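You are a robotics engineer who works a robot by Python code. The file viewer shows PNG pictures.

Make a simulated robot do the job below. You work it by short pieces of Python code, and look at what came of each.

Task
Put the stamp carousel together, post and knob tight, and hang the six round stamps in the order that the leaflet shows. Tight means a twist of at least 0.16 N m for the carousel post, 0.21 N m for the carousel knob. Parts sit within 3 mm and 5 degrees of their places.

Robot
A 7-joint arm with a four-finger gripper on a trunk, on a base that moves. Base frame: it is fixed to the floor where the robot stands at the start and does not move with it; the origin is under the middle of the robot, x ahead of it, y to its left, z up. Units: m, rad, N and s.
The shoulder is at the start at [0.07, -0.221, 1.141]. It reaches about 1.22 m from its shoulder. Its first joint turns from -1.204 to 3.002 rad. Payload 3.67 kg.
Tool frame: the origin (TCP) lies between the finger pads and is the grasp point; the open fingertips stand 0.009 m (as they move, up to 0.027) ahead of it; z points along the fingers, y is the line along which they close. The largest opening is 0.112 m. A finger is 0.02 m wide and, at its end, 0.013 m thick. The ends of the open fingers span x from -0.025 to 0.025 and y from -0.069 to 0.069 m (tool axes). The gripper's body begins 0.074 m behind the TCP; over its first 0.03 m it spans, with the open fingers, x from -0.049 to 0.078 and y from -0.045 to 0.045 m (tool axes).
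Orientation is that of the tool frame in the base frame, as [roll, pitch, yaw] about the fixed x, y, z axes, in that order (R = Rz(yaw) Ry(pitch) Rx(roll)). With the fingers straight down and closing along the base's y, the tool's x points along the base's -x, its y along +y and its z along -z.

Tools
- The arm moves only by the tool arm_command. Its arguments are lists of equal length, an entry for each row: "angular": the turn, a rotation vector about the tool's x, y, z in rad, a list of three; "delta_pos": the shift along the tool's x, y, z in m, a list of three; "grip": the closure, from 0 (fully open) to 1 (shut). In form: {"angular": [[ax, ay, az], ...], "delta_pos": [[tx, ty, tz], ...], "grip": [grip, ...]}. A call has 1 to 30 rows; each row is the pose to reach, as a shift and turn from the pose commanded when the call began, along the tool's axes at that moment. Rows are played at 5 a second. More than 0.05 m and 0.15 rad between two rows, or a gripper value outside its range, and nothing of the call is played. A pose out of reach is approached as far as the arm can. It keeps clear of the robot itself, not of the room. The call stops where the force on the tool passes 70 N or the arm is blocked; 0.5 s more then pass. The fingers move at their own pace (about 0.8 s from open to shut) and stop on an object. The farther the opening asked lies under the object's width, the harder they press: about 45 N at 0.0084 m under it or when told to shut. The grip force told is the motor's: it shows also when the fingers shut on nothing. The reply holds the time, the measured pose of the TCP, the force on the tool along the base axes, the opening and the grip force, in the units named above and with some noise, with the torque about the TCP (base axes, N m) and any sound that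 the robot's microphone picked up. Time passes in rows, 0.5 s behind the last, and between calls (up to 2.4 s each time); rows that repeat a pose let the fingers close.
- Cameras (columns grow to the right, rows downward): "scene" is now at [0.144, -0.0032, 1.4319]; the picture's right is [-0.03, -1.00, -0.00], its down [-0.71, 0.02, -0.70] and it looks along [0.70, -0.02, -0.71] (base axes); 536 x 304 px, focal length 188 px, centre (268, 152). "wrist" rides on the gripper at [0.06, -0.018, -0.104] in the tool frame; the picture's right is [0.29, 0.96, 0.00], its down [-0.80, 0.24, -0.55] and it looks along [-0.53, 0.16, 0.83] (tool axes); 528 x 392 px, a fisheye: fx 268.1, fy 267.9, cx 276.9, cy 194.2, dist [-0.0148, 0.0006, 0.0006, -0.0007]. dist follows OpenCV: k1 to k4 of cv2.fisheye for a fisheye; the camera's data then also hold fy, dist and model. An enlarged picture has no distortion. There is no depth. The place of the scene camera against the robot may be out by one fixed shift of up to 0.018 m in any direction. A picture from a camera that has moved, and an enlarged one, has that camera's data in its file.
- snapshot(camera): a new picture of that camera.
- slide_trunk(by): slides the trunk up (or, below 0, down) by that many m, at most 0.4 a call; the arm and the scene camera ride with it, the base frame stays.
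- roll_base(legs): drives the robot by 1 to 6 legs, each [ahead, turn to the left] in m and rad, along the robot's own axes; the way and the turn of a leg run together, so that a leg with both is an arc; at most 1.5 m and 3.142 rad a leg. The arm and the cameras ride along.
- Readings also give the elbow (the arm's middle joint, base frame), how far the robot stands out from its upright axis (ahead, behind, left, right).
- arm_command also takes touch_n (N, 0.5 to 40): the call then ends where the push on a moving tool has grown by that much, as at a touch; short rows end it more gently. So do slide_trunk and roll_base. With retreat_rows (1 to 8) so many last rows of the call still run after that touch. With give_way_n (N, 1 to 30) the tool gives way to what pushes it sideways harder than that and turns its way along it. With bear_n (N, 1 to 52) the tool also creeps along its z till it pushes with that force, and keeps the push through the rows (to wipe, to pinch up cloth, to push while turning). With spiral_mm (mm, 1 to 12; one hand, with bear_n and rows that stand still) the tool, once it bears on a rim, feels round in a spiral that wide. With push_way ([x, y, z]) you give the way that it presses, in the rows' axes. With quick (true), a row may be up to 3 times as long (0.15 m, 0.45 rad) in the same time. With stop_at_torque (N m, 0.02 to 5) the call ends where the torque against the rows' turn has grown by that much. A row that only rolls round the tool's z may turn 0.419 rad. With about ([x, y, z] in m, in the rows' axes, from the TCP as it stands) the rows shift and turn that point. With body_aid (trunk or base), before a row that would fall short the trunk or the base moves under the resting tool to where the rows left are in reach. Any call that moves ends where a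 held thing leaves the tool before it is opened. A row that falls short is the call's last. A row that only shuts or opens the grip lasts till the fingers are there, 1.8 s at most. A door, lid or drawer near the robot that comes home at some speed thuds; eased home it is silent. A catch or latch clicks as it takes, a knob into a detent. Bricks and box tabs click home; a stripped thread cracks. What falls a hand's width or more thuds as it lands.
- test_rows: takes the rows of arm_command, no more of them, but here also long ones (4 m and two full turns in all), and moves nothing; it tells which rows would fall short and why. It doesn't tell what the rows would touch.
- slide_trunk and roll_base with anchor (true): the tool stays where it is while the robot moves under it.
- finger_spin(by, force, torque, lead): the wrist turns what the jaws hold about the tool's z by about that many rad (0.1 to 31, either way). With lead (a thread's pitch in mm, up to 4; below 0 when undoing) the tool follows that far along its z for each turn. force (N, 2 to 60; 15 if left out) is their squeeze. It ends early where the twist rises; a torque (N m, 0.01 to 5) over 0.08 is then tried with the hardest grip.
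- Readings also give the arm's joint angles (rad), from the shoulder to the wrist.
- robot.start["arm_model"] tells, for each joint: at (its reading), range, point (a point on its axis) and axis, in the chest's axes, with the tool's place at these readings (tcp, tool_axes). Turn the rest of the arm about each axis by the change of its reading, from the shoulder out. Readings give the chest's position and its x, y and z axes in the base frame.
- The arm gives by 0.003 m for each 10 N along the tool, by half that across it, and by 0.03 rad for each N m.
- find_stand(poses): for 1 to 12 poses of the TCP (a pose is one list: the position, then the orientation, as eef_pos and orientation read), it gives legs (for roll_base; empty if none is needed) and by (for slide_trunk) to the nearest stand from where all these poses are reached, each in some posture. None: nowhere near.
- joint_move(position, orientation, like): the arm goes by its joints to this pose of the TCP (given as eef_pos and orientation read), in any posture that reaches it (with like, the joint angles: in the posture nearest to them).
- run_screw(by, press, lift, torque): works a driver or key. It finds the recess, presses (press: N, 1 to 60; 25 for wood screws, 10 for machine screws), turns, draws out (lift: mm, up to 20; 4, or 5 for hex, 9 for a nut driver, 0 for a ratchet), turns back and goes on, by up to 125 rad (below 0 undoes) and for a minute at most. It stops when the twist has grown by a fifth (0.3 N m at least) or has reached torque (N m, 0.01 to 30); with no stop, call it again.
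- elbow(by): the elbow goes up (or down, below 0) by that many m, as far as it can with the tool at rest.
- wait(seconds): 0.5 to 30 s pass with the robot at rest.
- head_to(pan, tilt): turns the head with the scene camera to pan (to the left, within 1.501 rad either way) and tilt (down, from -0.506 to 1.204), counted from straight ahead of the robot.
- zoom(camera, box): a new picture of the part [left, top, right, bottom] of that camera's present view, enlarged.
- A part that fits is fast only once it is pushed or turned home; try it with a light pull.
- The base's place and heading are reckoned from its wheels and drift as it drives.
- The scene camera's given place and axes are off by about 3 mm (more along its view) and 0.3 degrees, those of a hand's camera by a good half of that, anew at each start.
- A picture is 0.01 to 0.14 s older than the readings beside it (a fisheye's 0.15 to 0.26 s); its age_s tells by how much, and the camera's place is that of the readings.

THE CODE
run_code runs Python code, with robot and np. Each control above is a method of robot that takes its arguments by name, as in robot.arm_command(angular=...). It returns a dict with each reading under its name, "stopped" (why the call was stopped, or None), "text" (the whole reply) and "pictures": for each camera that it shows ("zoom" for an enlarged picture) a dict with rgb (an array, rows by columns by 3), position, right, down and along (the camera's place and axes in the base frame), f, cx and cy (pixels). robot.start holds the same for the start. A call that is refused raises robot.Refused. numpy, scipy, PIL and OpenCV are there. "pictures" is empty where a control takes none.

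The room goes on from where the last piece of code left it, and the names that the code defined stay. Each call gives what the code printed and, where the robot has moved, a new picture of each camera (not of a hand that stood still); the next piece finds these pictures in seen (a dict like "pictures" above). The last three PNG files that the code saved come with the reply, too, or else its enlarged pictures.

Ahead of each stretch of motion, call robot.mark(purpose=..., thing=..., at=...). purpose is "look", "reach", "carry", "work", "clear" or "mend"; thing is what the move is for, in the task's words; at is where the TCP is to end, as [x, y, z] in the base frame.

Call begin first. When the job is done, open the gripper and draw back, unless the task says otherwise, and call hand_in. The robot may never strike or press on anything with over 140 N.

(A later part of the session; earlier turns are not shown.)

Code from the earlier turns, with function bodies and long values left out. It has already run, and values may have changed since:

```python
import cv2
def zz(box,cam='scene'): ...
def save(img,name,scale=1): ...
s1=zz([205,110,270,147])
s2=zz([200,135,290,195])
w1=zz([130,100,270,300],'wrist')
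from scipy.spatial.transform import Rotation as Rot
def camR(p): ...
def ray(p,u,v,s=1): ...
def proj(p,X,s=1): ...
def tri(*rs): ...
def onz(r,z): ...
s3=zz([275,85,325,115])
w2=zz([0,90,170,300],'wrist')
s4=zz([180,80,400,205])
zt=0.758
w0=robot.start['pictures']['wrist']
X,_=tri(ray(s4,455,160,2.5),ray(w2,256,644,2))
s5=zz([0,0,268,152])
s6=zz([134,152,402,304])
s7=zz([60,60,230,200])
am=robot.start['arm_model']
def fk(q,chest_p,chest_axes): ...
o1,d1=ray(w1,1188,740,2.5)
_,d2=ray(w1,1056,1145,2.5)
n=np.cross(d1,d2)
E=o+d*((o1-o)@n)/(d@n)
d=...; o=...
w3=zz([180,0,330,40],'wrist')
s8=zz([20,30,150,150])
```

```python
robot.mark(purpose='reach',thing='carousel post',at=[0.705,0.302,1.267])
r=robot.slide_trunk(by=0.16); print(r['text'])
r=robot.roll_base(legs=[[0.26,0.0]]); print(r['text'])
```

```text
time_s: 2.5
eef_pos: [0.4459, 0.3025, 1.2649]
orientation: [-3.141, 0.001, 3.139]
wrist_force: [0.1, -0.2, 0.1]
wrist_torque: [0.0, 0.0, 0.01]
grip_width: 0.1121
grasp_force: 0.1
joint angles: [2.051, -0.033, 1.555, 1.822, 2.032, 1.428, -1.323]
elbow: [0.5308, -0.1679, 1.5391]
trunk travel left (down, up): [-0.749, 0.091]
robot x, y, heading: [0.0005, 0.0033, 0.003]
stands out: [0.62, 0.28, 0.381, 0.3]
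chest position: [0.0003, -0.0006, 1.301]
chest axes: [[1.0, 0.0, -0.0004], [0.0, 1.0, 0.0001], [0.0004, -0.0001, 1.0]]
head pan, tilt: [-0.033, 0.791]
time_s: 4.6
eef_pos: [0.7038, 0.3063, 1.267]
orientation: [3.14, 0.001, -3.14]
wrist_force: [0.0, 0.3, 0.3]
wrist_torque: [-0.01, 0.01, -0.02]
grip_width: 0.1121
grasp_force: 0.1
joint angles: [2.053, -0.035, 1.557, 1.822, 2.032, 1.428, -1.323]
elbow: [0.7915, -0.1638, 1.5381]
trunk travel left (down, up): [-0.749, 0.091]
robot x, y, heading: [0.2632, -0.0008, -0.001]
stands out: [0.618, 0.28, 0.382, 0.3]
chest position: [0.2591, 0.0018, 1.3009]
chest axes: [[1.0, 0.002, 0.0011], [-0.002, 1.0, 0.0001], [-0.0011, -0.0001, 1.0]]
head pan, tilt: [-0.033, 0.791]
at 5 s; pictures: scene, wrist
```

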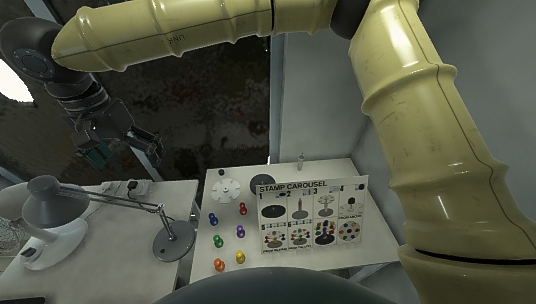

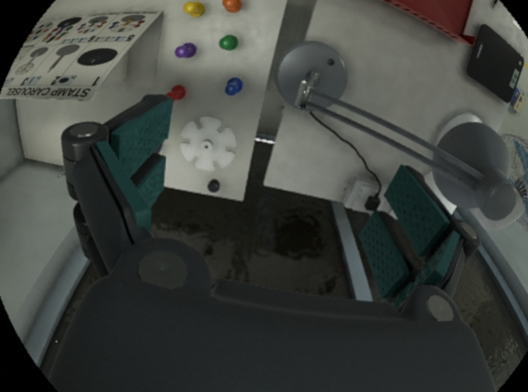

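```python
last=r
b1=zz([240,145,320,190]); b2=zz([200,160,280,205]); b3=zz([185,195,275,280])
v1=zz([165,100,255,205],'wrist'); v2=zz([150,0,265,110],'wrist')
save(b1['rgb'],'b1.png',2.5); save(b2['rgb'],'b2.png',2.5); save(np.hstack([v1['rgb'],v2['rgb']]),'v1.png',1.7)
for p in (b1,b2,b3,v1,v2): print(p['rgb'].shape,{k:v for k,v in p.items() if k!='rgb'})
```

```text
(304, 536, 3) {'position': array([ 0.403 , -0.0016,  1.5919]), 'right': array([-0.0305, -0.9995, -0.0001]), 'down': array([-0.7095,  0.0217, -0.7043]), 'along': array([ 0.704 , -0.0214, -0.7099]), 'f': 1256.2, 'cx': 187.6, 'cy': 48.1, 'age_s': 0.036}
(304, 536, 3) {'position': array([ 0.403 , -0.0016,  1.5919]), 'right': array([-0.0305, -0.9995, -0.0001]), 'down': array([-0.7095,  0.0217, -0.7043]), 'along': array([ 0.704 , -0.0214, -0.7099]), 'f': 1256.2, 'cx': 455.6, 'cy': -52.3, 'age_s': 0.036}
(304, 536, 3) {'position': array([ 0.403 , -0.0016,  1.5919]), 'right': array([-0.0305, -0.9995, -0.0001]), 'down': array([-0.7095,  0.0217, -0.7043]), 'along': array([ 0.704 , -0.0214, -0.7099]), 'f': 670.6, 'cx': 403.9, 'cy': -153.8, 'age_s': 0.036}
(528, 528, 3) {'position': array([0.6442, 0.2892, 1.3712]), 'right': array([-0.2889,  0.9574, -0.0004]), 'down': array([0.7958, 0.2404, 0.5559]), 'along': array([ 0.5322,  0.1603, -0.8313]), 'f': 1210.2, 'cx': 596.0, 'cy': 476.0, 'age_s': 0.224}
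(528, 528, 3) {'position': array([0.6442, 0.2892, 1.3712]), 'right': array([-0.2889,  0.9574, -0.0004]), 'down': array([0.7958, 0.2404, 0.5559]), 'along': array([ 0.5322,  0.1603, -0.8313]), 'f': 779.0, 'cx': 537.0, 'cy': 781.4, 'age_s': 0.224}
at 5 s; pictures: b1.png, b2.png, v1.png
```

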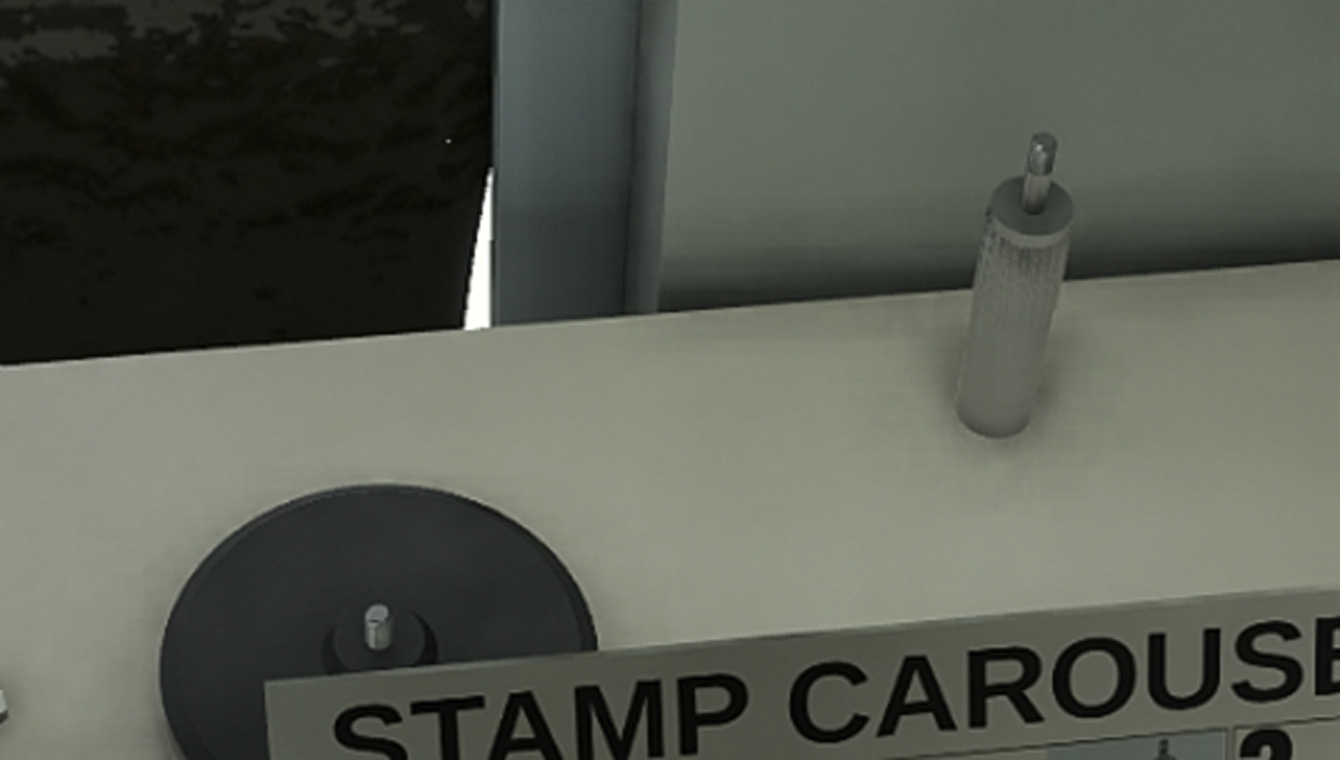

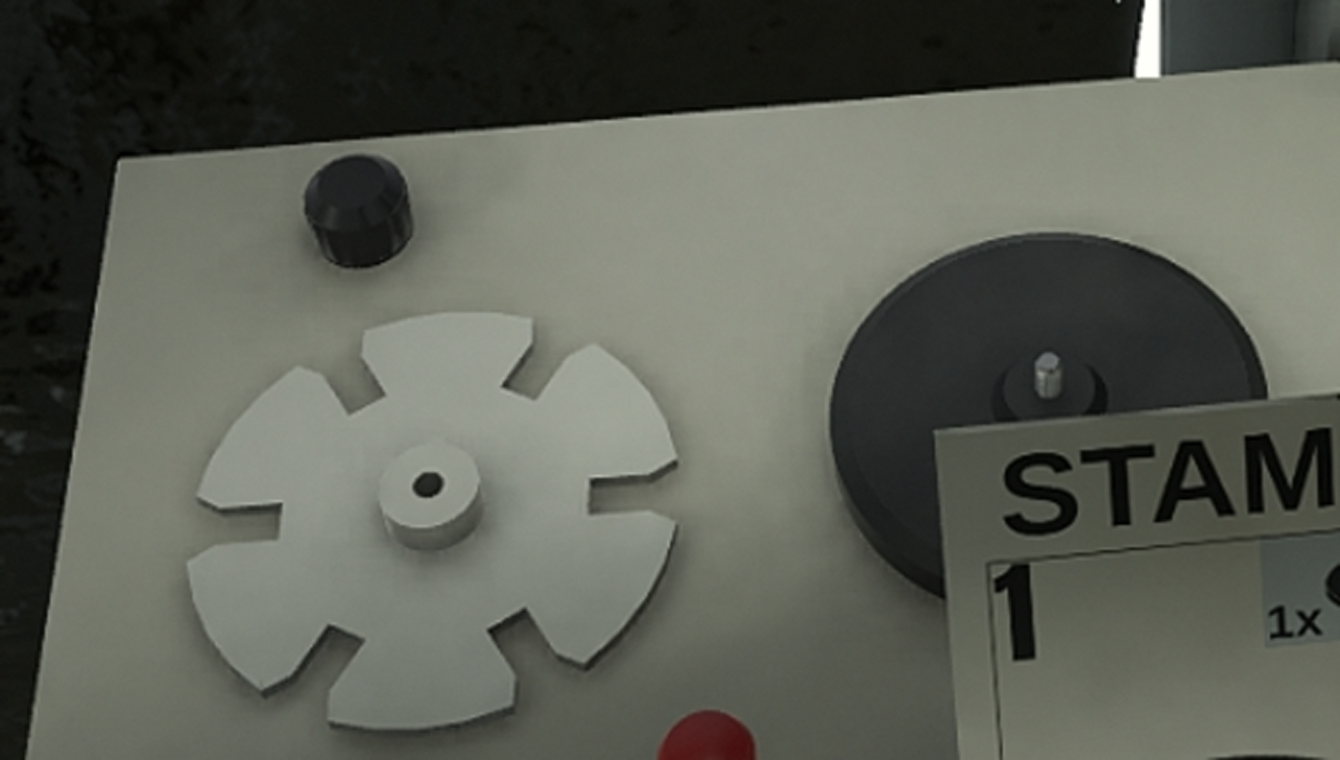

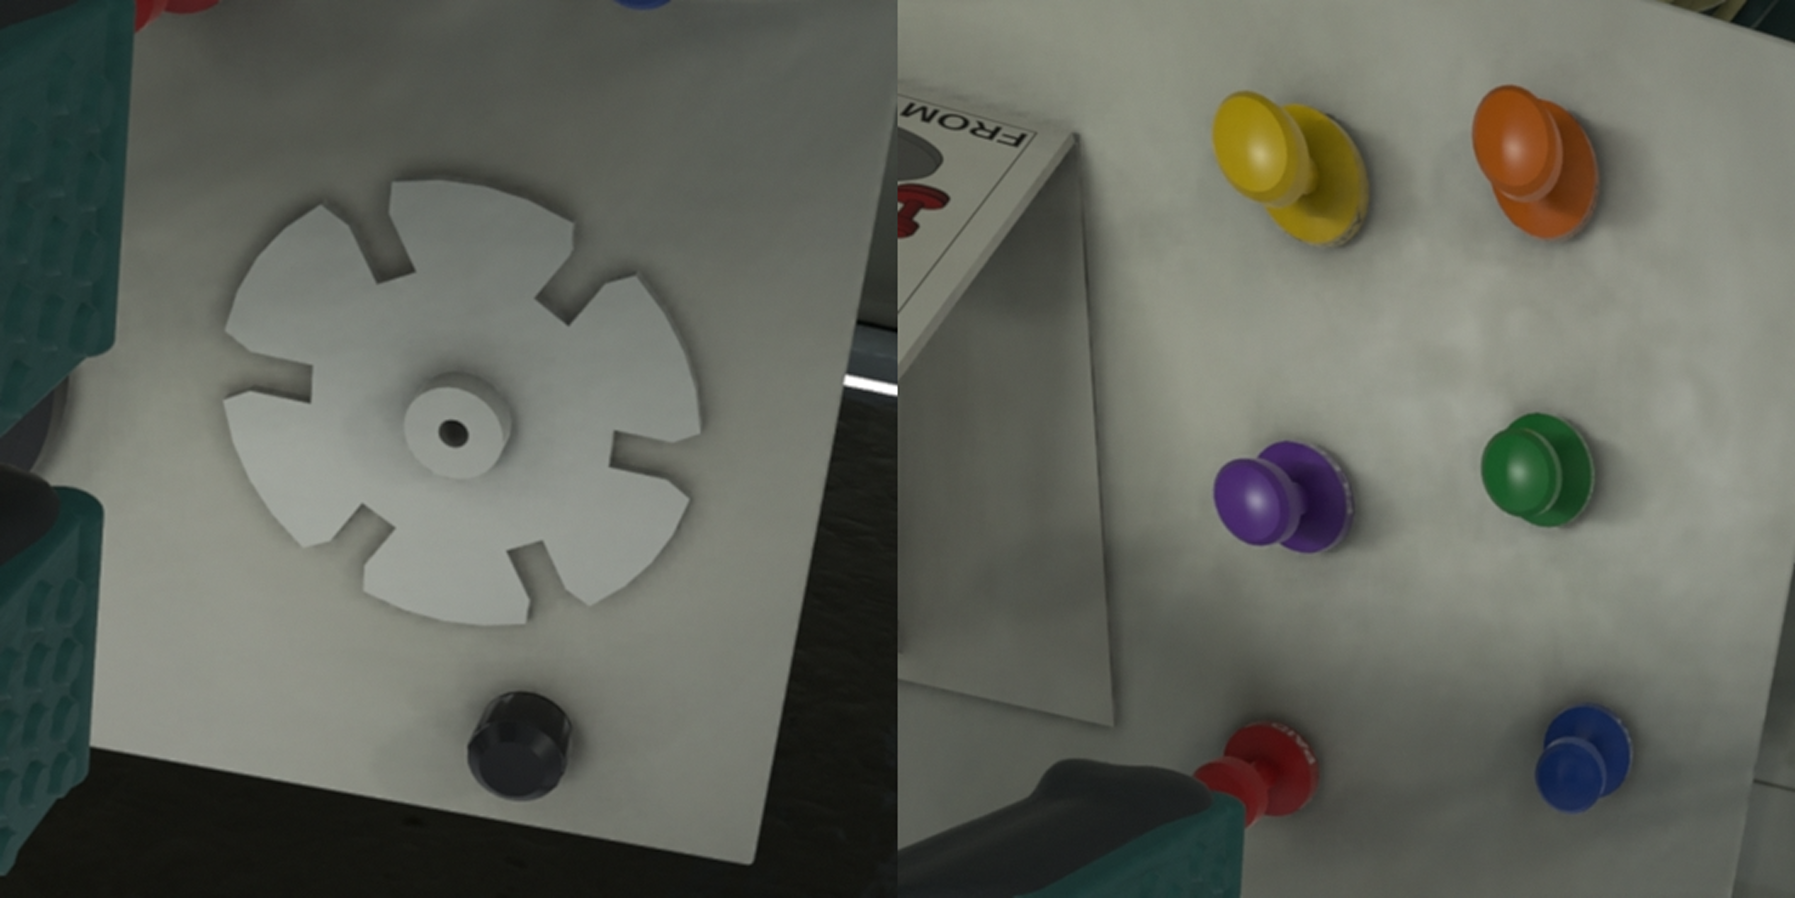

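```python
from scipy.optimize import least_squares
cv1=[(313,365),(311,403),(378,283),(416,272),(535,298),(568,326),(614,430),(609,466),(543,540),(506,550),(396,528),(362,503),(453.5,433),(753,863)]
cb2=[(590,514),(590,479),(527,608),(488,630),(364,638),(329,624),(279,540),(280,504),(349,414),(386,395),(502,386),(535,400),(428,485),(119,158)]
cs1=[(635,477),(635,450),(561,560),(519,578),(376,585),(334,573),(278,499),(280,470),(359,392),(400,376),(533,368),(572,380),(449,435),(90,178)]
tracks=[[('w1',ray(v1,*a,1.7)),('s1',ray(b2,*b,2.5)),('s0',ray(s1,*c,2.5))] for a,b,c in zip(cv1,cb2,cs1)]
save(b3['rgb'],'b3.png',2.5)
for a_,b_,c_ in [((351,543),(579,352),(1519,145)),((339,340),(610,607),(1522,470)),((279,152),(690,842),(1571,773))]:
    tracks.append([('s0',ray(s2,*a_,2.5)),('w0',ray(w1,*b_,2.5)),('w1',ray(v2,c_[0]-897.6,c_[1],1.7))])
for a_,c_ in [((601,476),(1264,149)),((607,258),(1258,501))]:
    tracks.append([('s0',ray(s2,*a_,2.5)),('w1',ray(v2,c_[0]-897.6,c_[1],1.7))])
tracks.append([('s0',ray(s4,455,160,2.5)),('w0',ray(w2,256,644,2)),('s1',ray(b2,934,431,2.5))])
tracks.append([('s0',ray(s3,507,287,2)),('s1',ray(b1,1043,140,2.5))])
def adj(x,k,r):
    o,d=r
    if k[0]=='s': o=o+x[:3]; d=Rot.from_rotvec(x[3:6]).apply(d)
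    if k[1]=='0':
        Rz=Rot.from_rotvec([0,0,x[8]]); o=Rz.apply(o)+[x[6],x[7],0]; d=Rz.apply(d)
    return o,d
def res(x,ret=False):
    out=[];Xs=[]
    for t in tracks:
        rs=[adj(x,k,r) for k,r in t];X,_=tri(*rs);Xs.append(X)
        for o,d in rs: out+=list(np.cross(X-o,d)/0.0005)
    if ret: return np.array(Xs)
    return np.r_[out,x[:3]/0.012,x[3:6]/0.005,x[6:8]/0.004,x[8]/0.004]
sol=least_squares(res,np.zeros(9));print(sol.x,np.sqrt(np.mean(sol.fun**2)));Xs=res(sol.x,True);print(Xs)
SX=sol.x.copy()
def sray(p,u,v,s=1): return adj(SX,'s1',ray(p,u,v,s))
```

```text
[-0.0031  0.0078 -0.008  -0.0045  0.0029 -0.0045 -0.0004  0.0015  0.0012] 0.2832589194772464
[[ 0.9361  0.1507  0.7663]
 [ 0.9491  0.1517  0.7654]
 [ 0.9043  0.1668  0.7655]
 [ 0.8975  0.1773  0.7654]
 [ 0.8949  0.2132  0.7666]
 [ 0.9006  0.2245  0.766 ]
 [ 0.9305  0.2438  0.7658]
 [ 0.9428  0.245   0.766 ]
 [ 0.9753  0.2288  0.7658]
 [ 0.9819  0.2182  0.7661]
 [ 0.9847  0.1825  0.7656]
 [ 0.9784  0.1712  0.7663]
 [ 0.9393  0.1979  0.7795]
 [ 1.0865  0.3231  0.759 ]
 [ 0.5964  0.1789  0.82  ]
 [ 0.681   0.1949  0.8209]
 [ 0.7741  0.2305  0.8204]
 [ 0.6205  0.1025  0.8198]
 [ 0.717   0.1071  0.8203]
 [ 0.7843  0.0337  1.0257]
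 [ 1.0695 -0.1982  0.8906]]
at 5 s; pictures: b3.png
```

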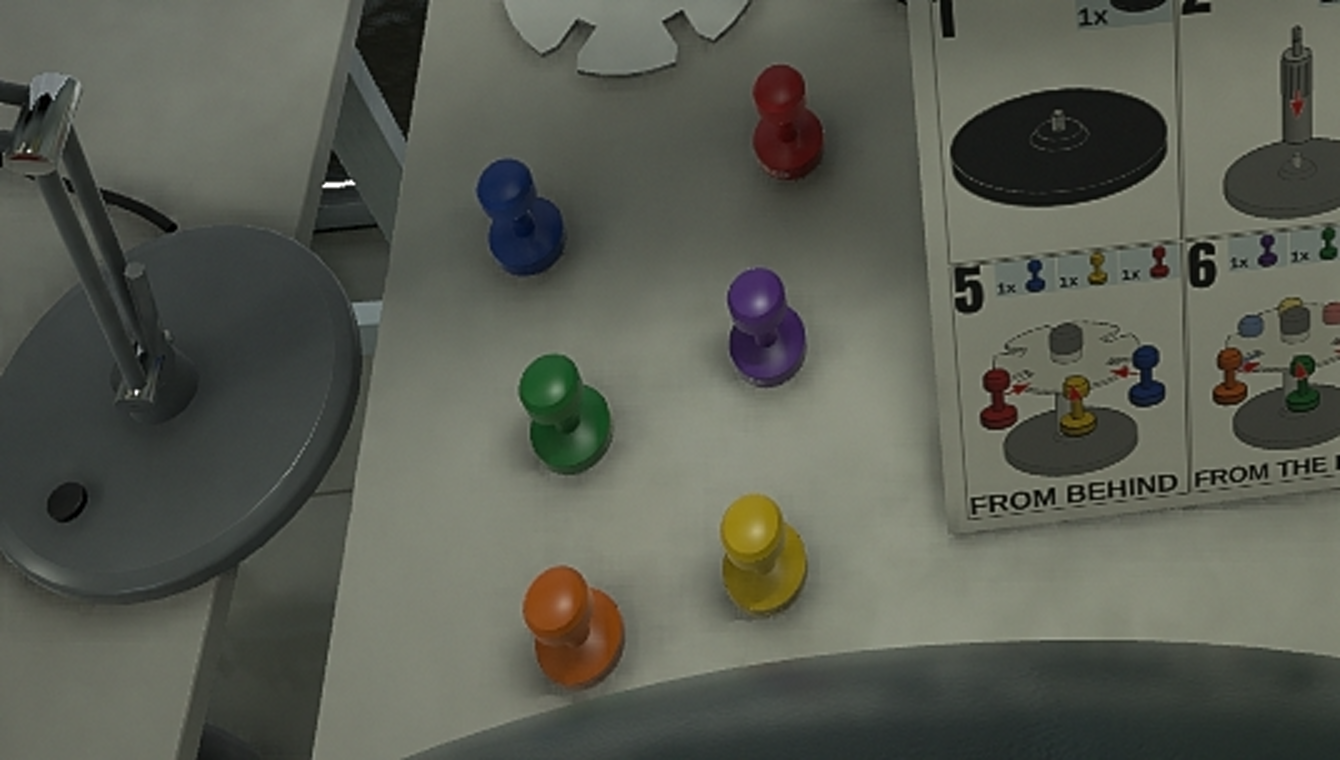

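```python
zt=0.761
def zat(r,xy):
    o,d=r; t=((np.array(xy)-o[:2])@d[:2])/(d[:2]@d[:2]); return o+t*d
pl=onz(sray(b1,956,407,2.5),zt);pr=onz(sray(b1,1033,410,2.5),zt);pf=onz(sray(b1,997,437,2.5),zt);print(pl,pr,pf)
pc=(pl+pr)/2
print('post top',zat(sray(b1,1033,206,2.5),pc[:2]),'tip',zat(sray(b1,1043,140,2.5),pc[:2]),'thread start',zat(sray(b1,1039,168,2.5),pc[:2]))
for z in (0.77,0.773,0.776):
    print(z,onz(sray(b2,830,415,2.5),z),onz(sray(b2,1268,415,2.5),z),onz(sray(b2,1052,233,2.5),z))
for z in (0.777,0.78,0.783): print('stud foot',onz(sray(b2,1049,390,2.5),z),'top',onz(sray(b2,1048,360,2.5),z+.015))
print('knob',tri(sray(b2,356,181,2.5),ray(v1,515,766,1.7)))
print('back edge',onz(sray(b1,700,310,2.5),zt),onz(sray(b1,1330,260,2.5),zt))
c1=zz([290,148,312,174]); c2=zz([250,170,276,190]); 
save(np.hstack([c1['rgb'],c2['rgb']]),'c1.png',1.7)
c3=zz([230,20,420,200]); save(c3['rgb'],'c3.png',2)
c4=zz([10,110,120,250],'wrist'); save(c4['rgb'],'c4.png',2)
```

```text
[ 1.0701 -0.1858  0.761 ] [ 1.068  -0.2116  0.761 ] [ 1.0568 -0.1976  0.761 ]
post top [ 1.0691 -0.1985  0.8611] tip [ 1.0694 -0.1977  0.8907] thread start [ 1.0692 -0.1981  0.8783]
0.77 [0.9673 0.0786 0.77  ] [ 0.9629 -0.0574  0.77  ] [1.0364 0.0086 0.77  ]
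0.773 [0.9652 0.0784 0.773 ] [ 0.9608 -0.0572  0.773 ] [1.034  0.0086 0.773 ]
0.776 [0.9631 0.0781 0.776 ] [ 0.9588 -0.0569  0.776 ] [1.0317 0.0086 0.776 ]
stud foot [0.9695 0.0105 0.777 ] top [0.9701 0.0105 0.792 ]
stud foot [0.9674 0.0104 0.78  ] top [0.9679 0.0105 0.795 ]
stud foot [0.9653 0.0104 0.783 ] top [0.9657 0.0105 0.798 ]
knob (array([1.0548, 0.2354, 0.7816]), [0.0009, 0.0009])
back edge [ 1.1162 -0.103   0.761 ] [ 1.1326 -0.3276  0.761 ]
at 5 s; pictures: c1.png, c3.png, c4.png
```

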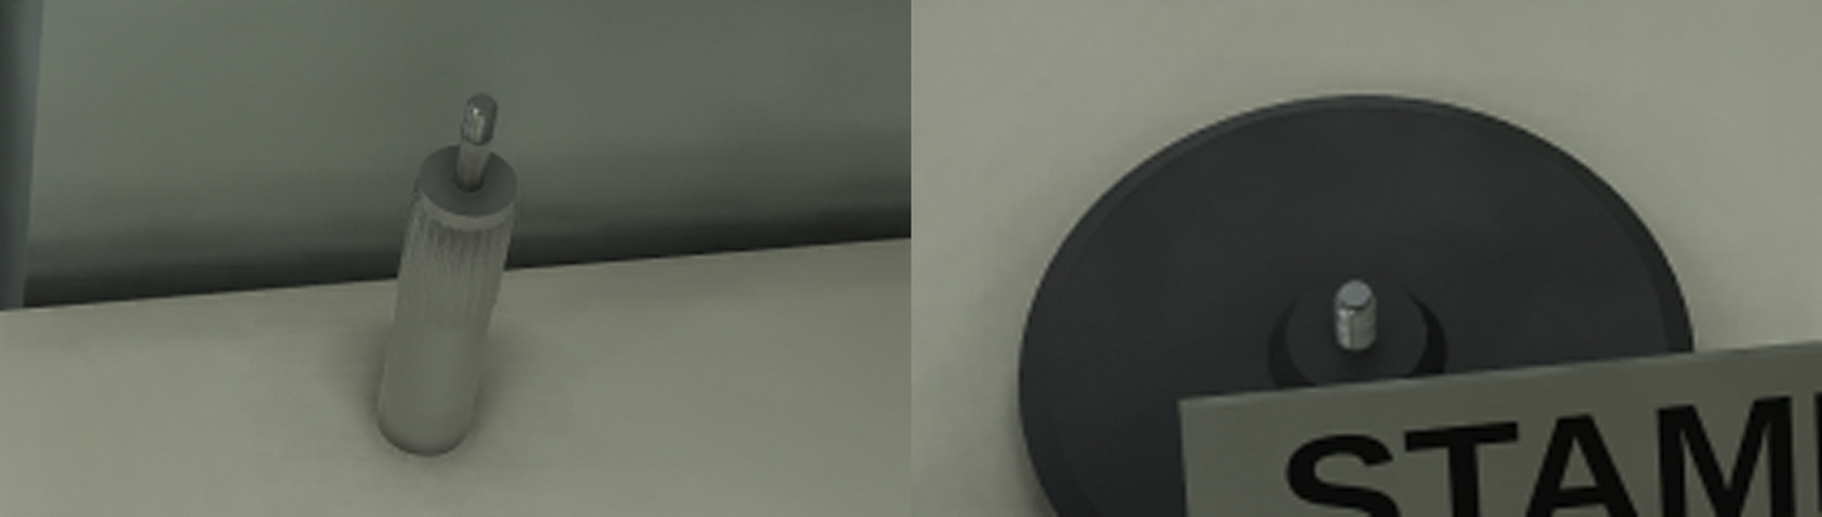

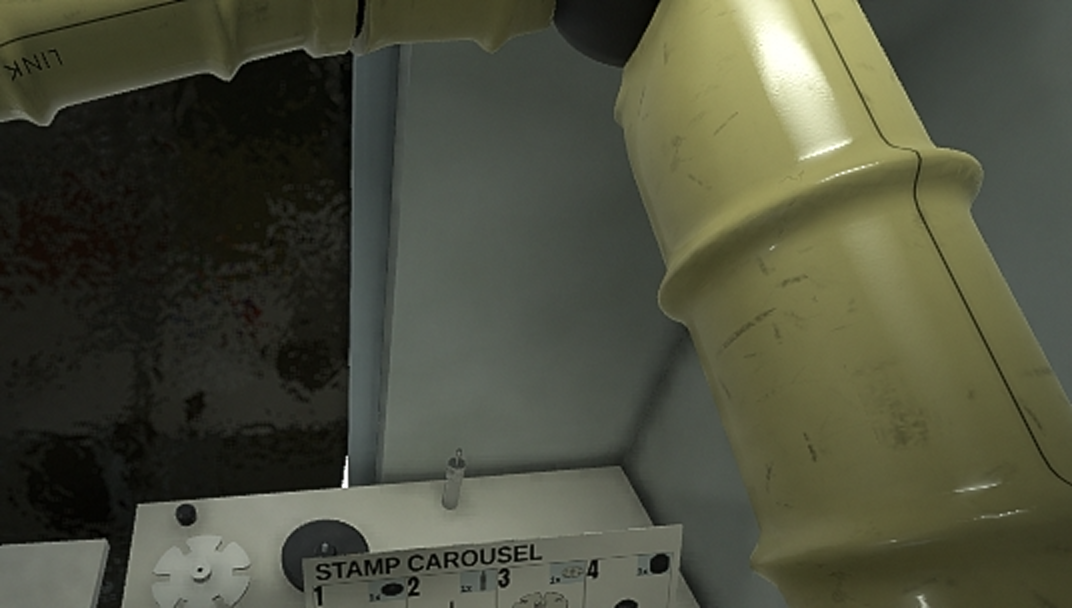

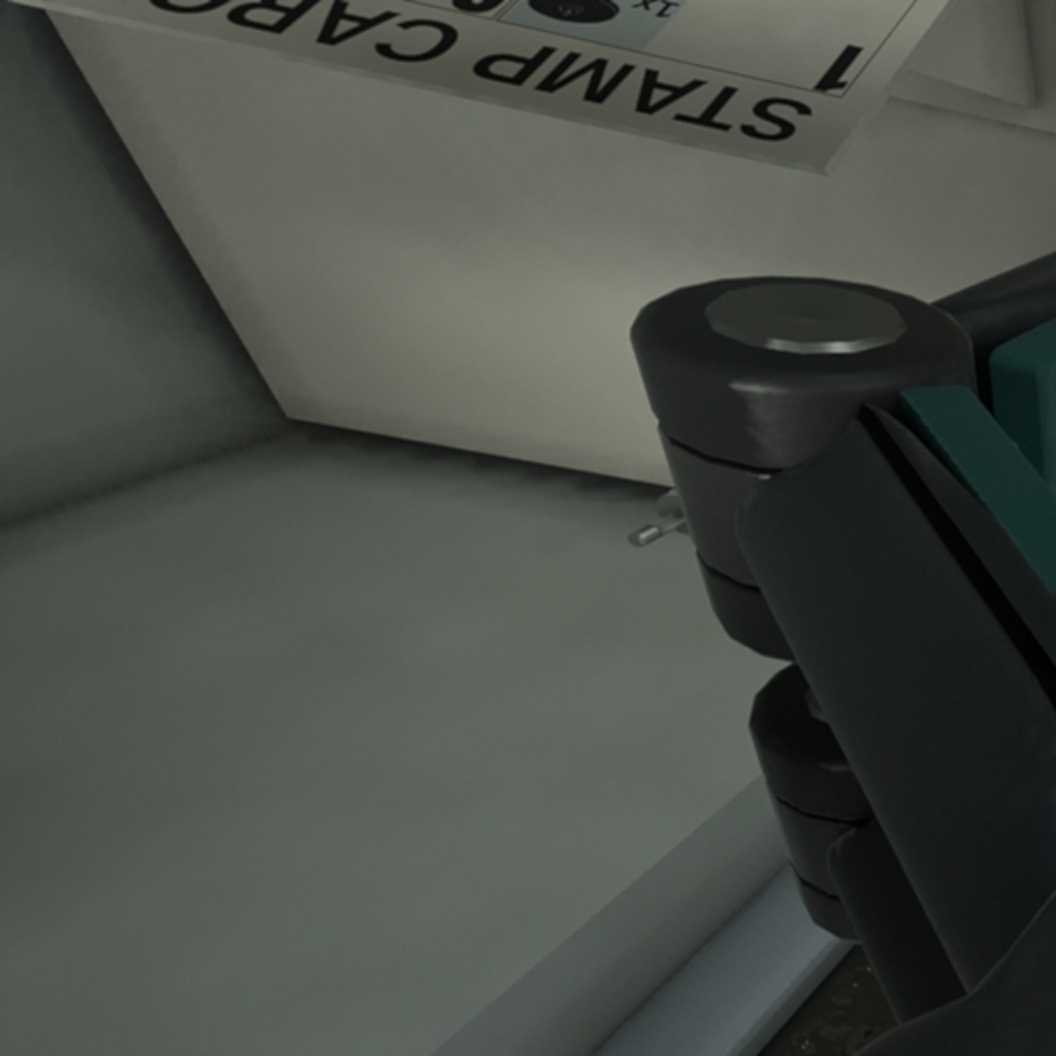

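```python
def tri2(*rs):
    A=np.zeros((2,2));b=np.zeros(2)
    for o,d in rs:
        d=d[:2]/np.linalg.norm(d[:2]);M=np.eye(2)-np.outer(d,d);A+=M;b+=M@o[:2]
    return np.linalg.solve(A,b)
print('wall edge',tri2(sray(b1,664,220,2.5),ray(c4,600,908,2)),tri2(sray(b1,678,0,2.5),ray(c4,432,1052,2)))
print('reveal',tri2(sray(b1,628,220,2.5),ray(c4,598,1052,2)))
print('frame',tri2(sray(b1,494,220,2.5),ray(c4,725,1052,2)))
print('corner',tri2(sray(c3,660,385,2),ray(c4,100,492,2)))
print('table corner',tri(sray(c3,620,466,2),ray(c4,289,417,2)))
print('post tip',tri(sray(b1,1043,140,2.5),ray(c4,633,540,2)))
print('leaf corner',tri(sray(b2,934,431,2.5),ray(c4,826,173,2)))
print('leaf right',onz(sray(c3,682,524,2),1.026))
# wrist thickness
s9=zz([0,0,190,180]); 
P,T,TA=fk(last['joint angles'],last['chest position'],last['chest axes'])
def sproj(p,X,s=1):
    X=np.atleast_2d(X); Xc=Rot.from_rotvec(SX[3:6]).inv().apply(X-(p['position']+SX[:3]))+p['position']
    return proj(p,Xc,s)
im=cv2.resize(s9['rgb'],None,fx=3,fy=3,interpolation=cv2.INTER_CUBIC)
W=P[5];dv=W-s9['position'];dv/=np.linalg.norm(dv);e1=np.cross(dv,[0,0,1]);e1/=np.linalg.norm(e1);e2=np.cross(dv,e1)
th=np.linspace(0,2*np.pi,60)
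for rad,col in ((0.05,(255,0,0)),(0.06,(0,255,0))):
    pts=sproj(s9,W+rad*(np.outer(np.cos(th),e1)+np.outer(np.sin(th),e2)),3)
    cv2.polylines(im,[pts.astype(np.int32)],True,col,1)
for sx in (-.025,.025):
    for sy in (-.056,.056):
        q=sproj(s9,T+TA@np.array([sx,sy,0.009]),3)[0];cv2.circle(im,tuple(q.astype(int)),3,(255,255,0),1)
save(im,'s9.png')
```

```text
wall edge [ 1.1282 -0.0898] [ 1.1282 -0.0892]
reveal [ 1.1933 -0.0849]
frame [ 1.1847 -0.0344]
corner [ 1.1613 -0.5295]
table corner (array([ 1.1434, -0.5129,  0.7643]), [0.0004, 0.0004])
post tip (array([ 1.0644, -0.1961,  0.896 ]), [0.0001, 0.0001])
leaf corner (array([0.7828, 0.0336, 1.0275]), [0.0001, 0.0001])
leaf right [ 0.817  -0.3858  1.026 ]
at 5 s; pictures: s9.png
```

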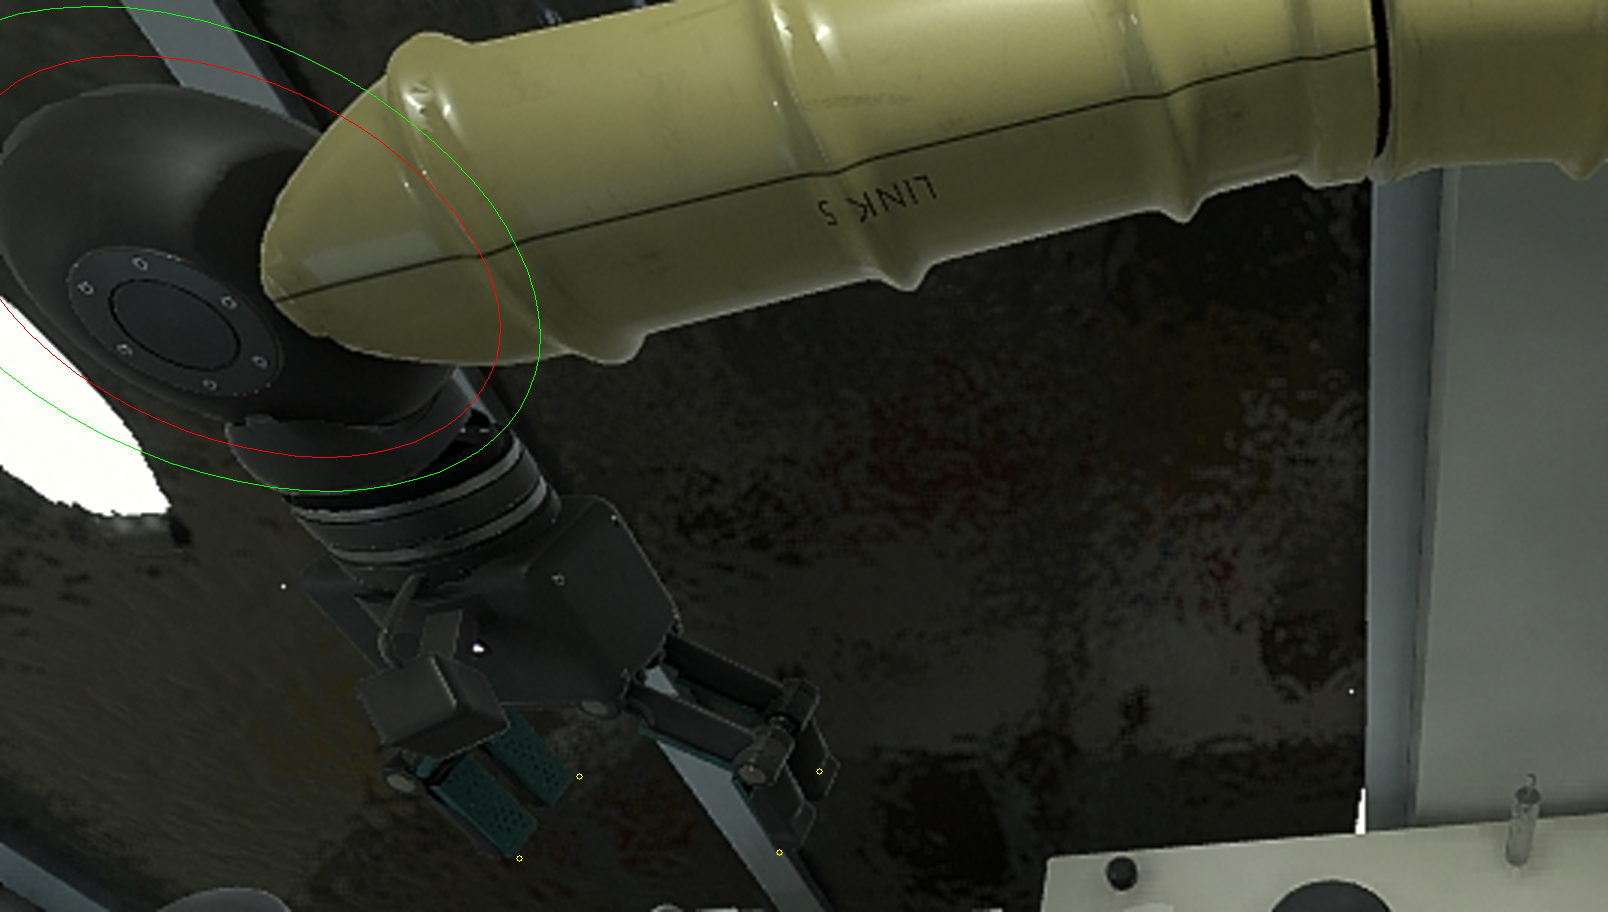

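```python
from scipy.spatial.transform import Slerp
def Rdown(psi):  # psi=0: camera on the robot's side, jaws close along base y
    return Rot.from_euler('xyz',[np.pi,0,np.pi+psi])
def pose(r): return np.array(r['eef_pos']),Rot.from_euler('xyz',r['orientation'])
G=0.0
def gw(w): return float(np.clip(1-w/0.112,0,1))
def smooth_path(pts,blend=0.04):
    pts=[np.array(p,float) for p in pts];out=[pts[0]]
    for i in range(1,len(pts)-1):
        a,b,c=pts[i-1],pts[i],pts[i+1];la=np.linalg.norm(a-b);lc=np.linalg.norm(c-b)
        bl=blend[i-1] if hasattr(blend,'__len__') else blend
        A=b+(a-b)/la*min(bl,la*.5);C=b+(c-b)/lc*min(bl,lc*.5)
        for t in np.linspace(0,1,15): out.append((1-t)**2*A+2*t*(1-t)*b+t*t*C)
    out.append(pts[-1]);out=np.array(out)
    s=np.r_[0,np.cumsum(np.linalg.norm(np.diff(out,axis=0),axis=1)+1e-12)]
    return out,s
def plan(wps,R=None,g=None,v=0.2,blend=0.04,n=None,rspan=(0,1),gspan=(0,1),frm=None,hold=0):
    p0,R0=frm if frm is not None else pose(last)
    path,s=smooth_path([p0]+list(wps),blend);L=s[-1]
    rv=np.zeros(3) if R is None else (R0.inv()*R).as_rotvec()
    g=G if g is None else g
    N=n or 1
    while True:
        ramp=min(3,max(1,N//2));w=np.array([min(1,(i+.7)/ramp,(N-i-.3)/ramp) for i in range(N)]);u=np.cumsum(w)/w.sum()
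        P=np.stack([np.interp(u*L,s,path[:,k]) for k in range(3)],1)
        ur=np.clip((u-rspan[0])/(rspan[1]-rspan[0]),0,1);ug=np.clip((u-gspan[0])/(gspan[1]-gspan[0]),0,1)
        if np.diff(np.r_[0,u]).max()*L<=min(v*.2,.049) and np.diff(np.r_[0,ur]).max()*np.linalg.norm(rv)<=.145: break
        N+=1
    rows=dict(delta_pos=R0.inv().apply(P-p0).tolist(),angular=np.outer(ur,rv).tolist(),grip=[float(x) for x in np.clip(G+(g-G)*ug,0,1)])
    for k in rows: rows[k]+=[rows[k][-1]]*hold
    return rows
def brief(r):
    p,R=pose(r);z=R.apply([0,0,1]);x=R.apply([-1,0,0])
    print('t',r['time_s'],'p',p,'tilt',z[:2].round(4),'psi %.3f'%np.arctan2(x[1],x[0]),'F',r['wrist_force'],'T',r['wrist_torque'],'w',r['grip_width'],'gf',r['grasp_force'],'\n   elbow',r['elbow'],'q',r['joint angles'],'chest z',r['chest position'][2],'STOP' if r['stopped'] else '',r['stopped'] or '')
    ex={k:v for k,v in r.items() if k not in robot.start}
    if ex: print('   ',ex)
def go(wps,R=None,g=None,kw={},**k):
    global last,G
    rows=plan(wps,R,g,**k)
    last=robot.arm_command(**rows,**kw);G=rows['grip'][-1];brief(last);return last
def simik(wps,R,q=None):
    q=np.array(last['joint angles'] if q is None else q,float);cp,ca=last['chest position'],last['chest axes']
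    _,T0,TA0=fk(q,cp,ca);R0=Rot.from_matrix(TA0);path,s=smooth_path([T0]+list(wps));rv=(R0.inv()*R).as_rotvec()
    for i,u in enumerate(np.linspace(0,1,41)):
        p=np.array([np.interp(u*s[-1],s,path[:,k]) for k in range(3)]);Rt=R0*Rot.from_rotvec(rv*u)
        def e(q):
            _,T,TA=fk(q,cp,ca);return np.r_[p-T,(Rt*Rot.from_matrix(TA).inv()).as_rotvec()]
        for it in range(3):
            e0=e(q);J=np.stack([(e0-e(q+1e-5*np.eye(7)[j]))/1e-5 for j in range(7)],1);q=q+np.linalg.pinv(J)@e0
        if i%8==0: print(p,q.round(2),fk(q,cp,ca)[0][3])
    return q
simik([[0.95,0.01,1.07],[1.06,-0.197,0.96],[1.067,-0.197,0.845]],Rdown(0.07))
print(robot.test_rows(**plan([[0.95,0.01,1.07],[1.06,-0.197,0.96],[1.067,-0.197,0.845]],Rdown(0.07)))['text'])
```

```text
[0.7023 0.3067 1.2677] [ 2.05 -0.04  1.56  1.82  2.03  1.43 -1.32] [ 0.7884 -0.1639  1.5416]
[0.7936 0.1973 1.1948] [ 1.95  0.18  1.43  1.92  1.91  1.39 -1.48] [ 0.8112 -0.2779  1.491 ]
[0.8849 0.088  1.1219] [ 1.87  0.38  1.33  1.92  1.79  1.36 -1.69] [ 0.8069 -0.3778  1.4375]
[ 0.9696 -0.027   1.0504] [ 1.78  0.54  1.24  1.83  1.7   1.32 -1.94] [ 0.7854 -0.4563  1.3886]
[ 1.0376 -0.1549  0.9824] [ 1.71  0.68  1.18  1.69  1.65  1.26 -2.21] [ 0.7547 -0.5172  1.3471]
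[ 1.067 -0.197  0.845] [ 1.55  0.65  1.13  1.52  1.57  1.12 -2.33] [ 0.7636 -0.5066  1.2759]
every row is in reach
at 5 s; pictures: scene, wrist
```

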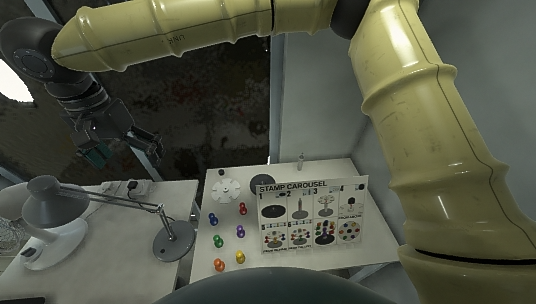

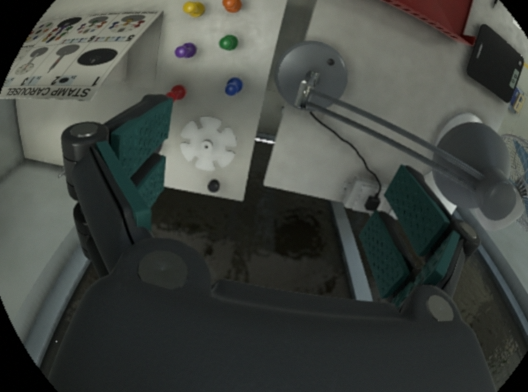

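```python
def ik(p,R,ey,q0=None):
    cp,ca=last['chest position'],last['chest axes']
    def e(q):
        P,T,TA=fk(q,cp,ca);return np.r_[np.array(p)-T,(R*Rot.from_matrix(TA).inv()).as_rotvec(),P[3][1]-ey]
    s=least_squares(e,last['joint angles'] if q0 is None else q0);return s.x
q1=ik([0.95,0.02,1.09],Rdown(0.07),-0.24);print(q1,fk(q1,last['chest position'],last['chest axes'])[0][3])
q0=np.array(last['joint angles'])
for u in np.linspace(0,1,9):
    P,T,TA=fk(q0+(q1-q0)*u,last['chest position'],last['chest axes']);print(T,TA[:,2],P[3])
q2=simik([[1.06,-0.197,0.96],[1.067,-0.197,0.845]],Rdown(0.07),q1)
q3=simik([[1.06,-0.197,0.90],[0.966,0.01,0.88]],Rdown(0.07),q2)
q4=simik([[0.966,0.01,0.98],[1.055,0.235,0.79]],Rdown(0.07),q3)
q5=simik([[0.966,0.15,0.98],[0.6,0.18,0.83]],Rdown(0.07),q4)
```

```text
[ 2.3506  0.0785  0.5651  1.8384  2.4599  0.7444 -2.2978] [ 0.7203 -0.24    1.6452]
[0.7023 0.3067 1.2677] [ 0.003  -0.0001 -1.    ] [ 0.7884 -0.1639  1.5416]
[0.7256 0.2893 1.2302] [-0.0267 -0.0294 -0.9992] [ 0.782  -0.1716  1.555 ]
[0.7522 0.2665 1.1963] [-0.0527 -0.0479 -0.9975] [ 0.7752 -0.1799  1.5682]
[0.7817 0.2384 1.1665] [-0.0723 -0.0556 -0.9958] [ 0.7678 -0.1887  1.5813]
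[0.8135 0.2052 1.1411] [-0.0833 -0.0538 -0.9951] [ 0.7597 -0.1981  1.5944]
[0.847  0.1668 1.1206] [-0.083  -0.0443 -0.9956] [ 0.751  -0.2079  1.6073]
[0.8815 0.1232 1.1051] [-0.0698 -0.0298 -0.9971] [ 0.7416 -0.2182  1.6201]
[0.9161 0.0743 1.0948] [-0.0422 -0.0138 -0.999 ] [ 0.7313 -0.2289  1.6327]
[0.95 0.02 1.09] [-0. -0. -1.] [ 0.7203 -0.24    1.6452]
[0.95 0.02 1.09] [ 2.35  0.08  0.57  1.84  2.46  0.74 -2.3 ] [ 0.7203 -0.24    1.6452]
[ 0.9806 -0.0404  1.0538] [ 2.29  0.14  0.5   1.81  2.41  0.72 -2.37] [ 0.7387 -0.2755  1.6188]
[ 1.0112 -0.1008  1.0176] [ 2.23  0.21  0.44  1.76  2.37  0.7  -2.45] [ 0.7548 -0.3115  1.5878]
[ 1.0419 -0.1612  0.9814] [ 2.16  0.28  0.4   1.68  2.34  0.7  -2.54] [ 0.7678 -0.3473  1.5522]
[ 1.0623 -0.197   0.9216] [ 2.05  0.3   0.38  1.6   2.32  0.67 -2.59] [ 0.7884 -0.3609  1.5034]
[ 1.067 -0.197  0.845] [ 1.93  0.28  0.37  1.52  2.3   0.61 -2.58] [ 0.8132 -0.3473  1.4469]
[ 1.067 -0.197  0.845] [ 1.93  0.28  0.37  1.52  2.3   0.61 -2.58] [ 0.8132 -0.3473  1.4469]
[ 1.0556 -0.1858  0.8934] [ 2.02  0.28  0.37  1.6   2.3   0.63 -2.56] [ 0.7986 -0.3478  1.4883]
[ 1.0329 -0.1373  0.8942] [ 2.04  0.2   0.37  1.65  2.31  0.59 -2.47] [ 0.802  -0.3109  1.5008]
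[ 1.0106 -0.0882  0.8895] [ 2.04  0.12  0.38  1.69  2.31  0.55 -2.39] [ 0.8056 -0.2696  1.507 ]
[ 0.9883 -0.0391  0.8847] [ 2.05  0.04  0.4   1.71  2.33  0.52 -2.31] [ 0.8065 -0.2263  1.5108]
[0.966 0.01  0.88 ] [ 2.05 -0.04  0.42  1.73  2.34  0.49 -2.24] [ 0.8044 -0.1821  1.5123]
[0.966 0.01  0.88 ] [ 2.05 -0.04  0.42  1.73  2.34  0.49 -2.24] [ 0.8044 -0.1821  1.5123]
[0.9667 0.0119 0.9558] [ 2.16  0.01  0.47  1.77  2.38  0.58 -2.26] [ 0.7794 -0.2059  1.5637]
[0.989  0.0682 0.9308] [ 2.08 -0.07  0.51  1.64  2.4   0.62 -2.25] [ 0.7961 -0.165   1.5267]
[1.011  0.1238 0.8839] [ 1.97 -0.15  0.52  1.48  2.41  0.65 -2.24] [ 0.8127 -0.121   1.4694]
[1.033  0.1794 0.8369] [ 1.84 -0.24  0.52  1.29  2.43  0.71 -2.26] [ 0.8208 -0.0796  1.4043]
[1.055 0.235 0.79 ] [ 1.69 -0.32  0.52  1.04  2.43  0.79 -2.29] [ 0.8175 -0.0388  1.3284]
[1.055 0.235 0.79 ] [ 1.69 -0.32  0.52  1.04  2.43  0.79 -2.29] [ 0.8175 -0.0388  1.3284]
[1.0072 0.1893 0.8921] [ 1.95 -0.23  0.56  1.4   2.44  0.71 -2.21] [ 0.8061 -0.0795  1.4586]
[0.9369 0.1526 0.9675] [ 2.16 -0.18  0.59  1.68  2.45  0.64 -2.14] [ 0.769  -0.1075  1.5577]
[0.8245 0.1616 0.922 ] [ 2.22 -0.32  0.56  1.89  2.43  0.41 -1.95] [ 0.735  -0.037   1.5728]
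[0.7122 0.1708 0.876 ] [ 2.29 -0.55  0.56  2.05  2.46  0.17 -1.78] [0.6746 0.0673 1.5661]
[0.6  0.18 0.83] [ 2.4  -0.82  0.64  2.15  2.56 -0.05 -1.64] [0.5798 0.1748 1.5324]
at 5 s; pictures: none, as the robot has not moved
```

```python
robot.mark(purpose='reach',thing='carousel post',at=[1.067,-0.197,0.845])
q1=ik([0.96,0.01,1.09],Rdown(0.07),-0.26)
last=robot.joint_move(position=[0.96,0.01,1.09],orientation=Rdown(0.07).as_euler('xyz').tolist(),like=q1.tolist());brief(last)
def zat3(X,half,cam='wrist'):
    p=robot.snapshot(camera=cam)['pictures'][cam]
    u,v=(proj(p,X) if cam=='wrist' else sproj(p,X))[0]
    H,W=p['rgb'].shape[:2]
    return zz([int(max(0,u-half)),int(max(0,v-half)),int(min(W,u+half)),int(min(H,v+half))],cam)
d1=zat3([0.966,0.01,0.78],55); d2=zat3([0.966,0.01,0.787],22); d3=zat3([1.067,-0.197,0.83],45)
save(d1['rgb'],'d1.png',2);save(d2['rgb'],'d2.png',2);save(d3['rgb'],'d3.png',2)
```

```text
t 7.3 p [0.9591 0.0096 1.0904] tilt [-0.0041  0.0013] psi 0.067 F [-0.8, -0.1, -0.8] T [-0.01, 0.03, 0.02] w 0.1121 gf 0.0 
   elbow [0.7287, -0.2598, 1.6353] q [2.332, 0.117, 0.583, 1.826, 2.417, 0.777, -2.286] chest z 1.3
at 7 s; pictures: scene, wrist, d1.png, d2.png, d3.png
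```

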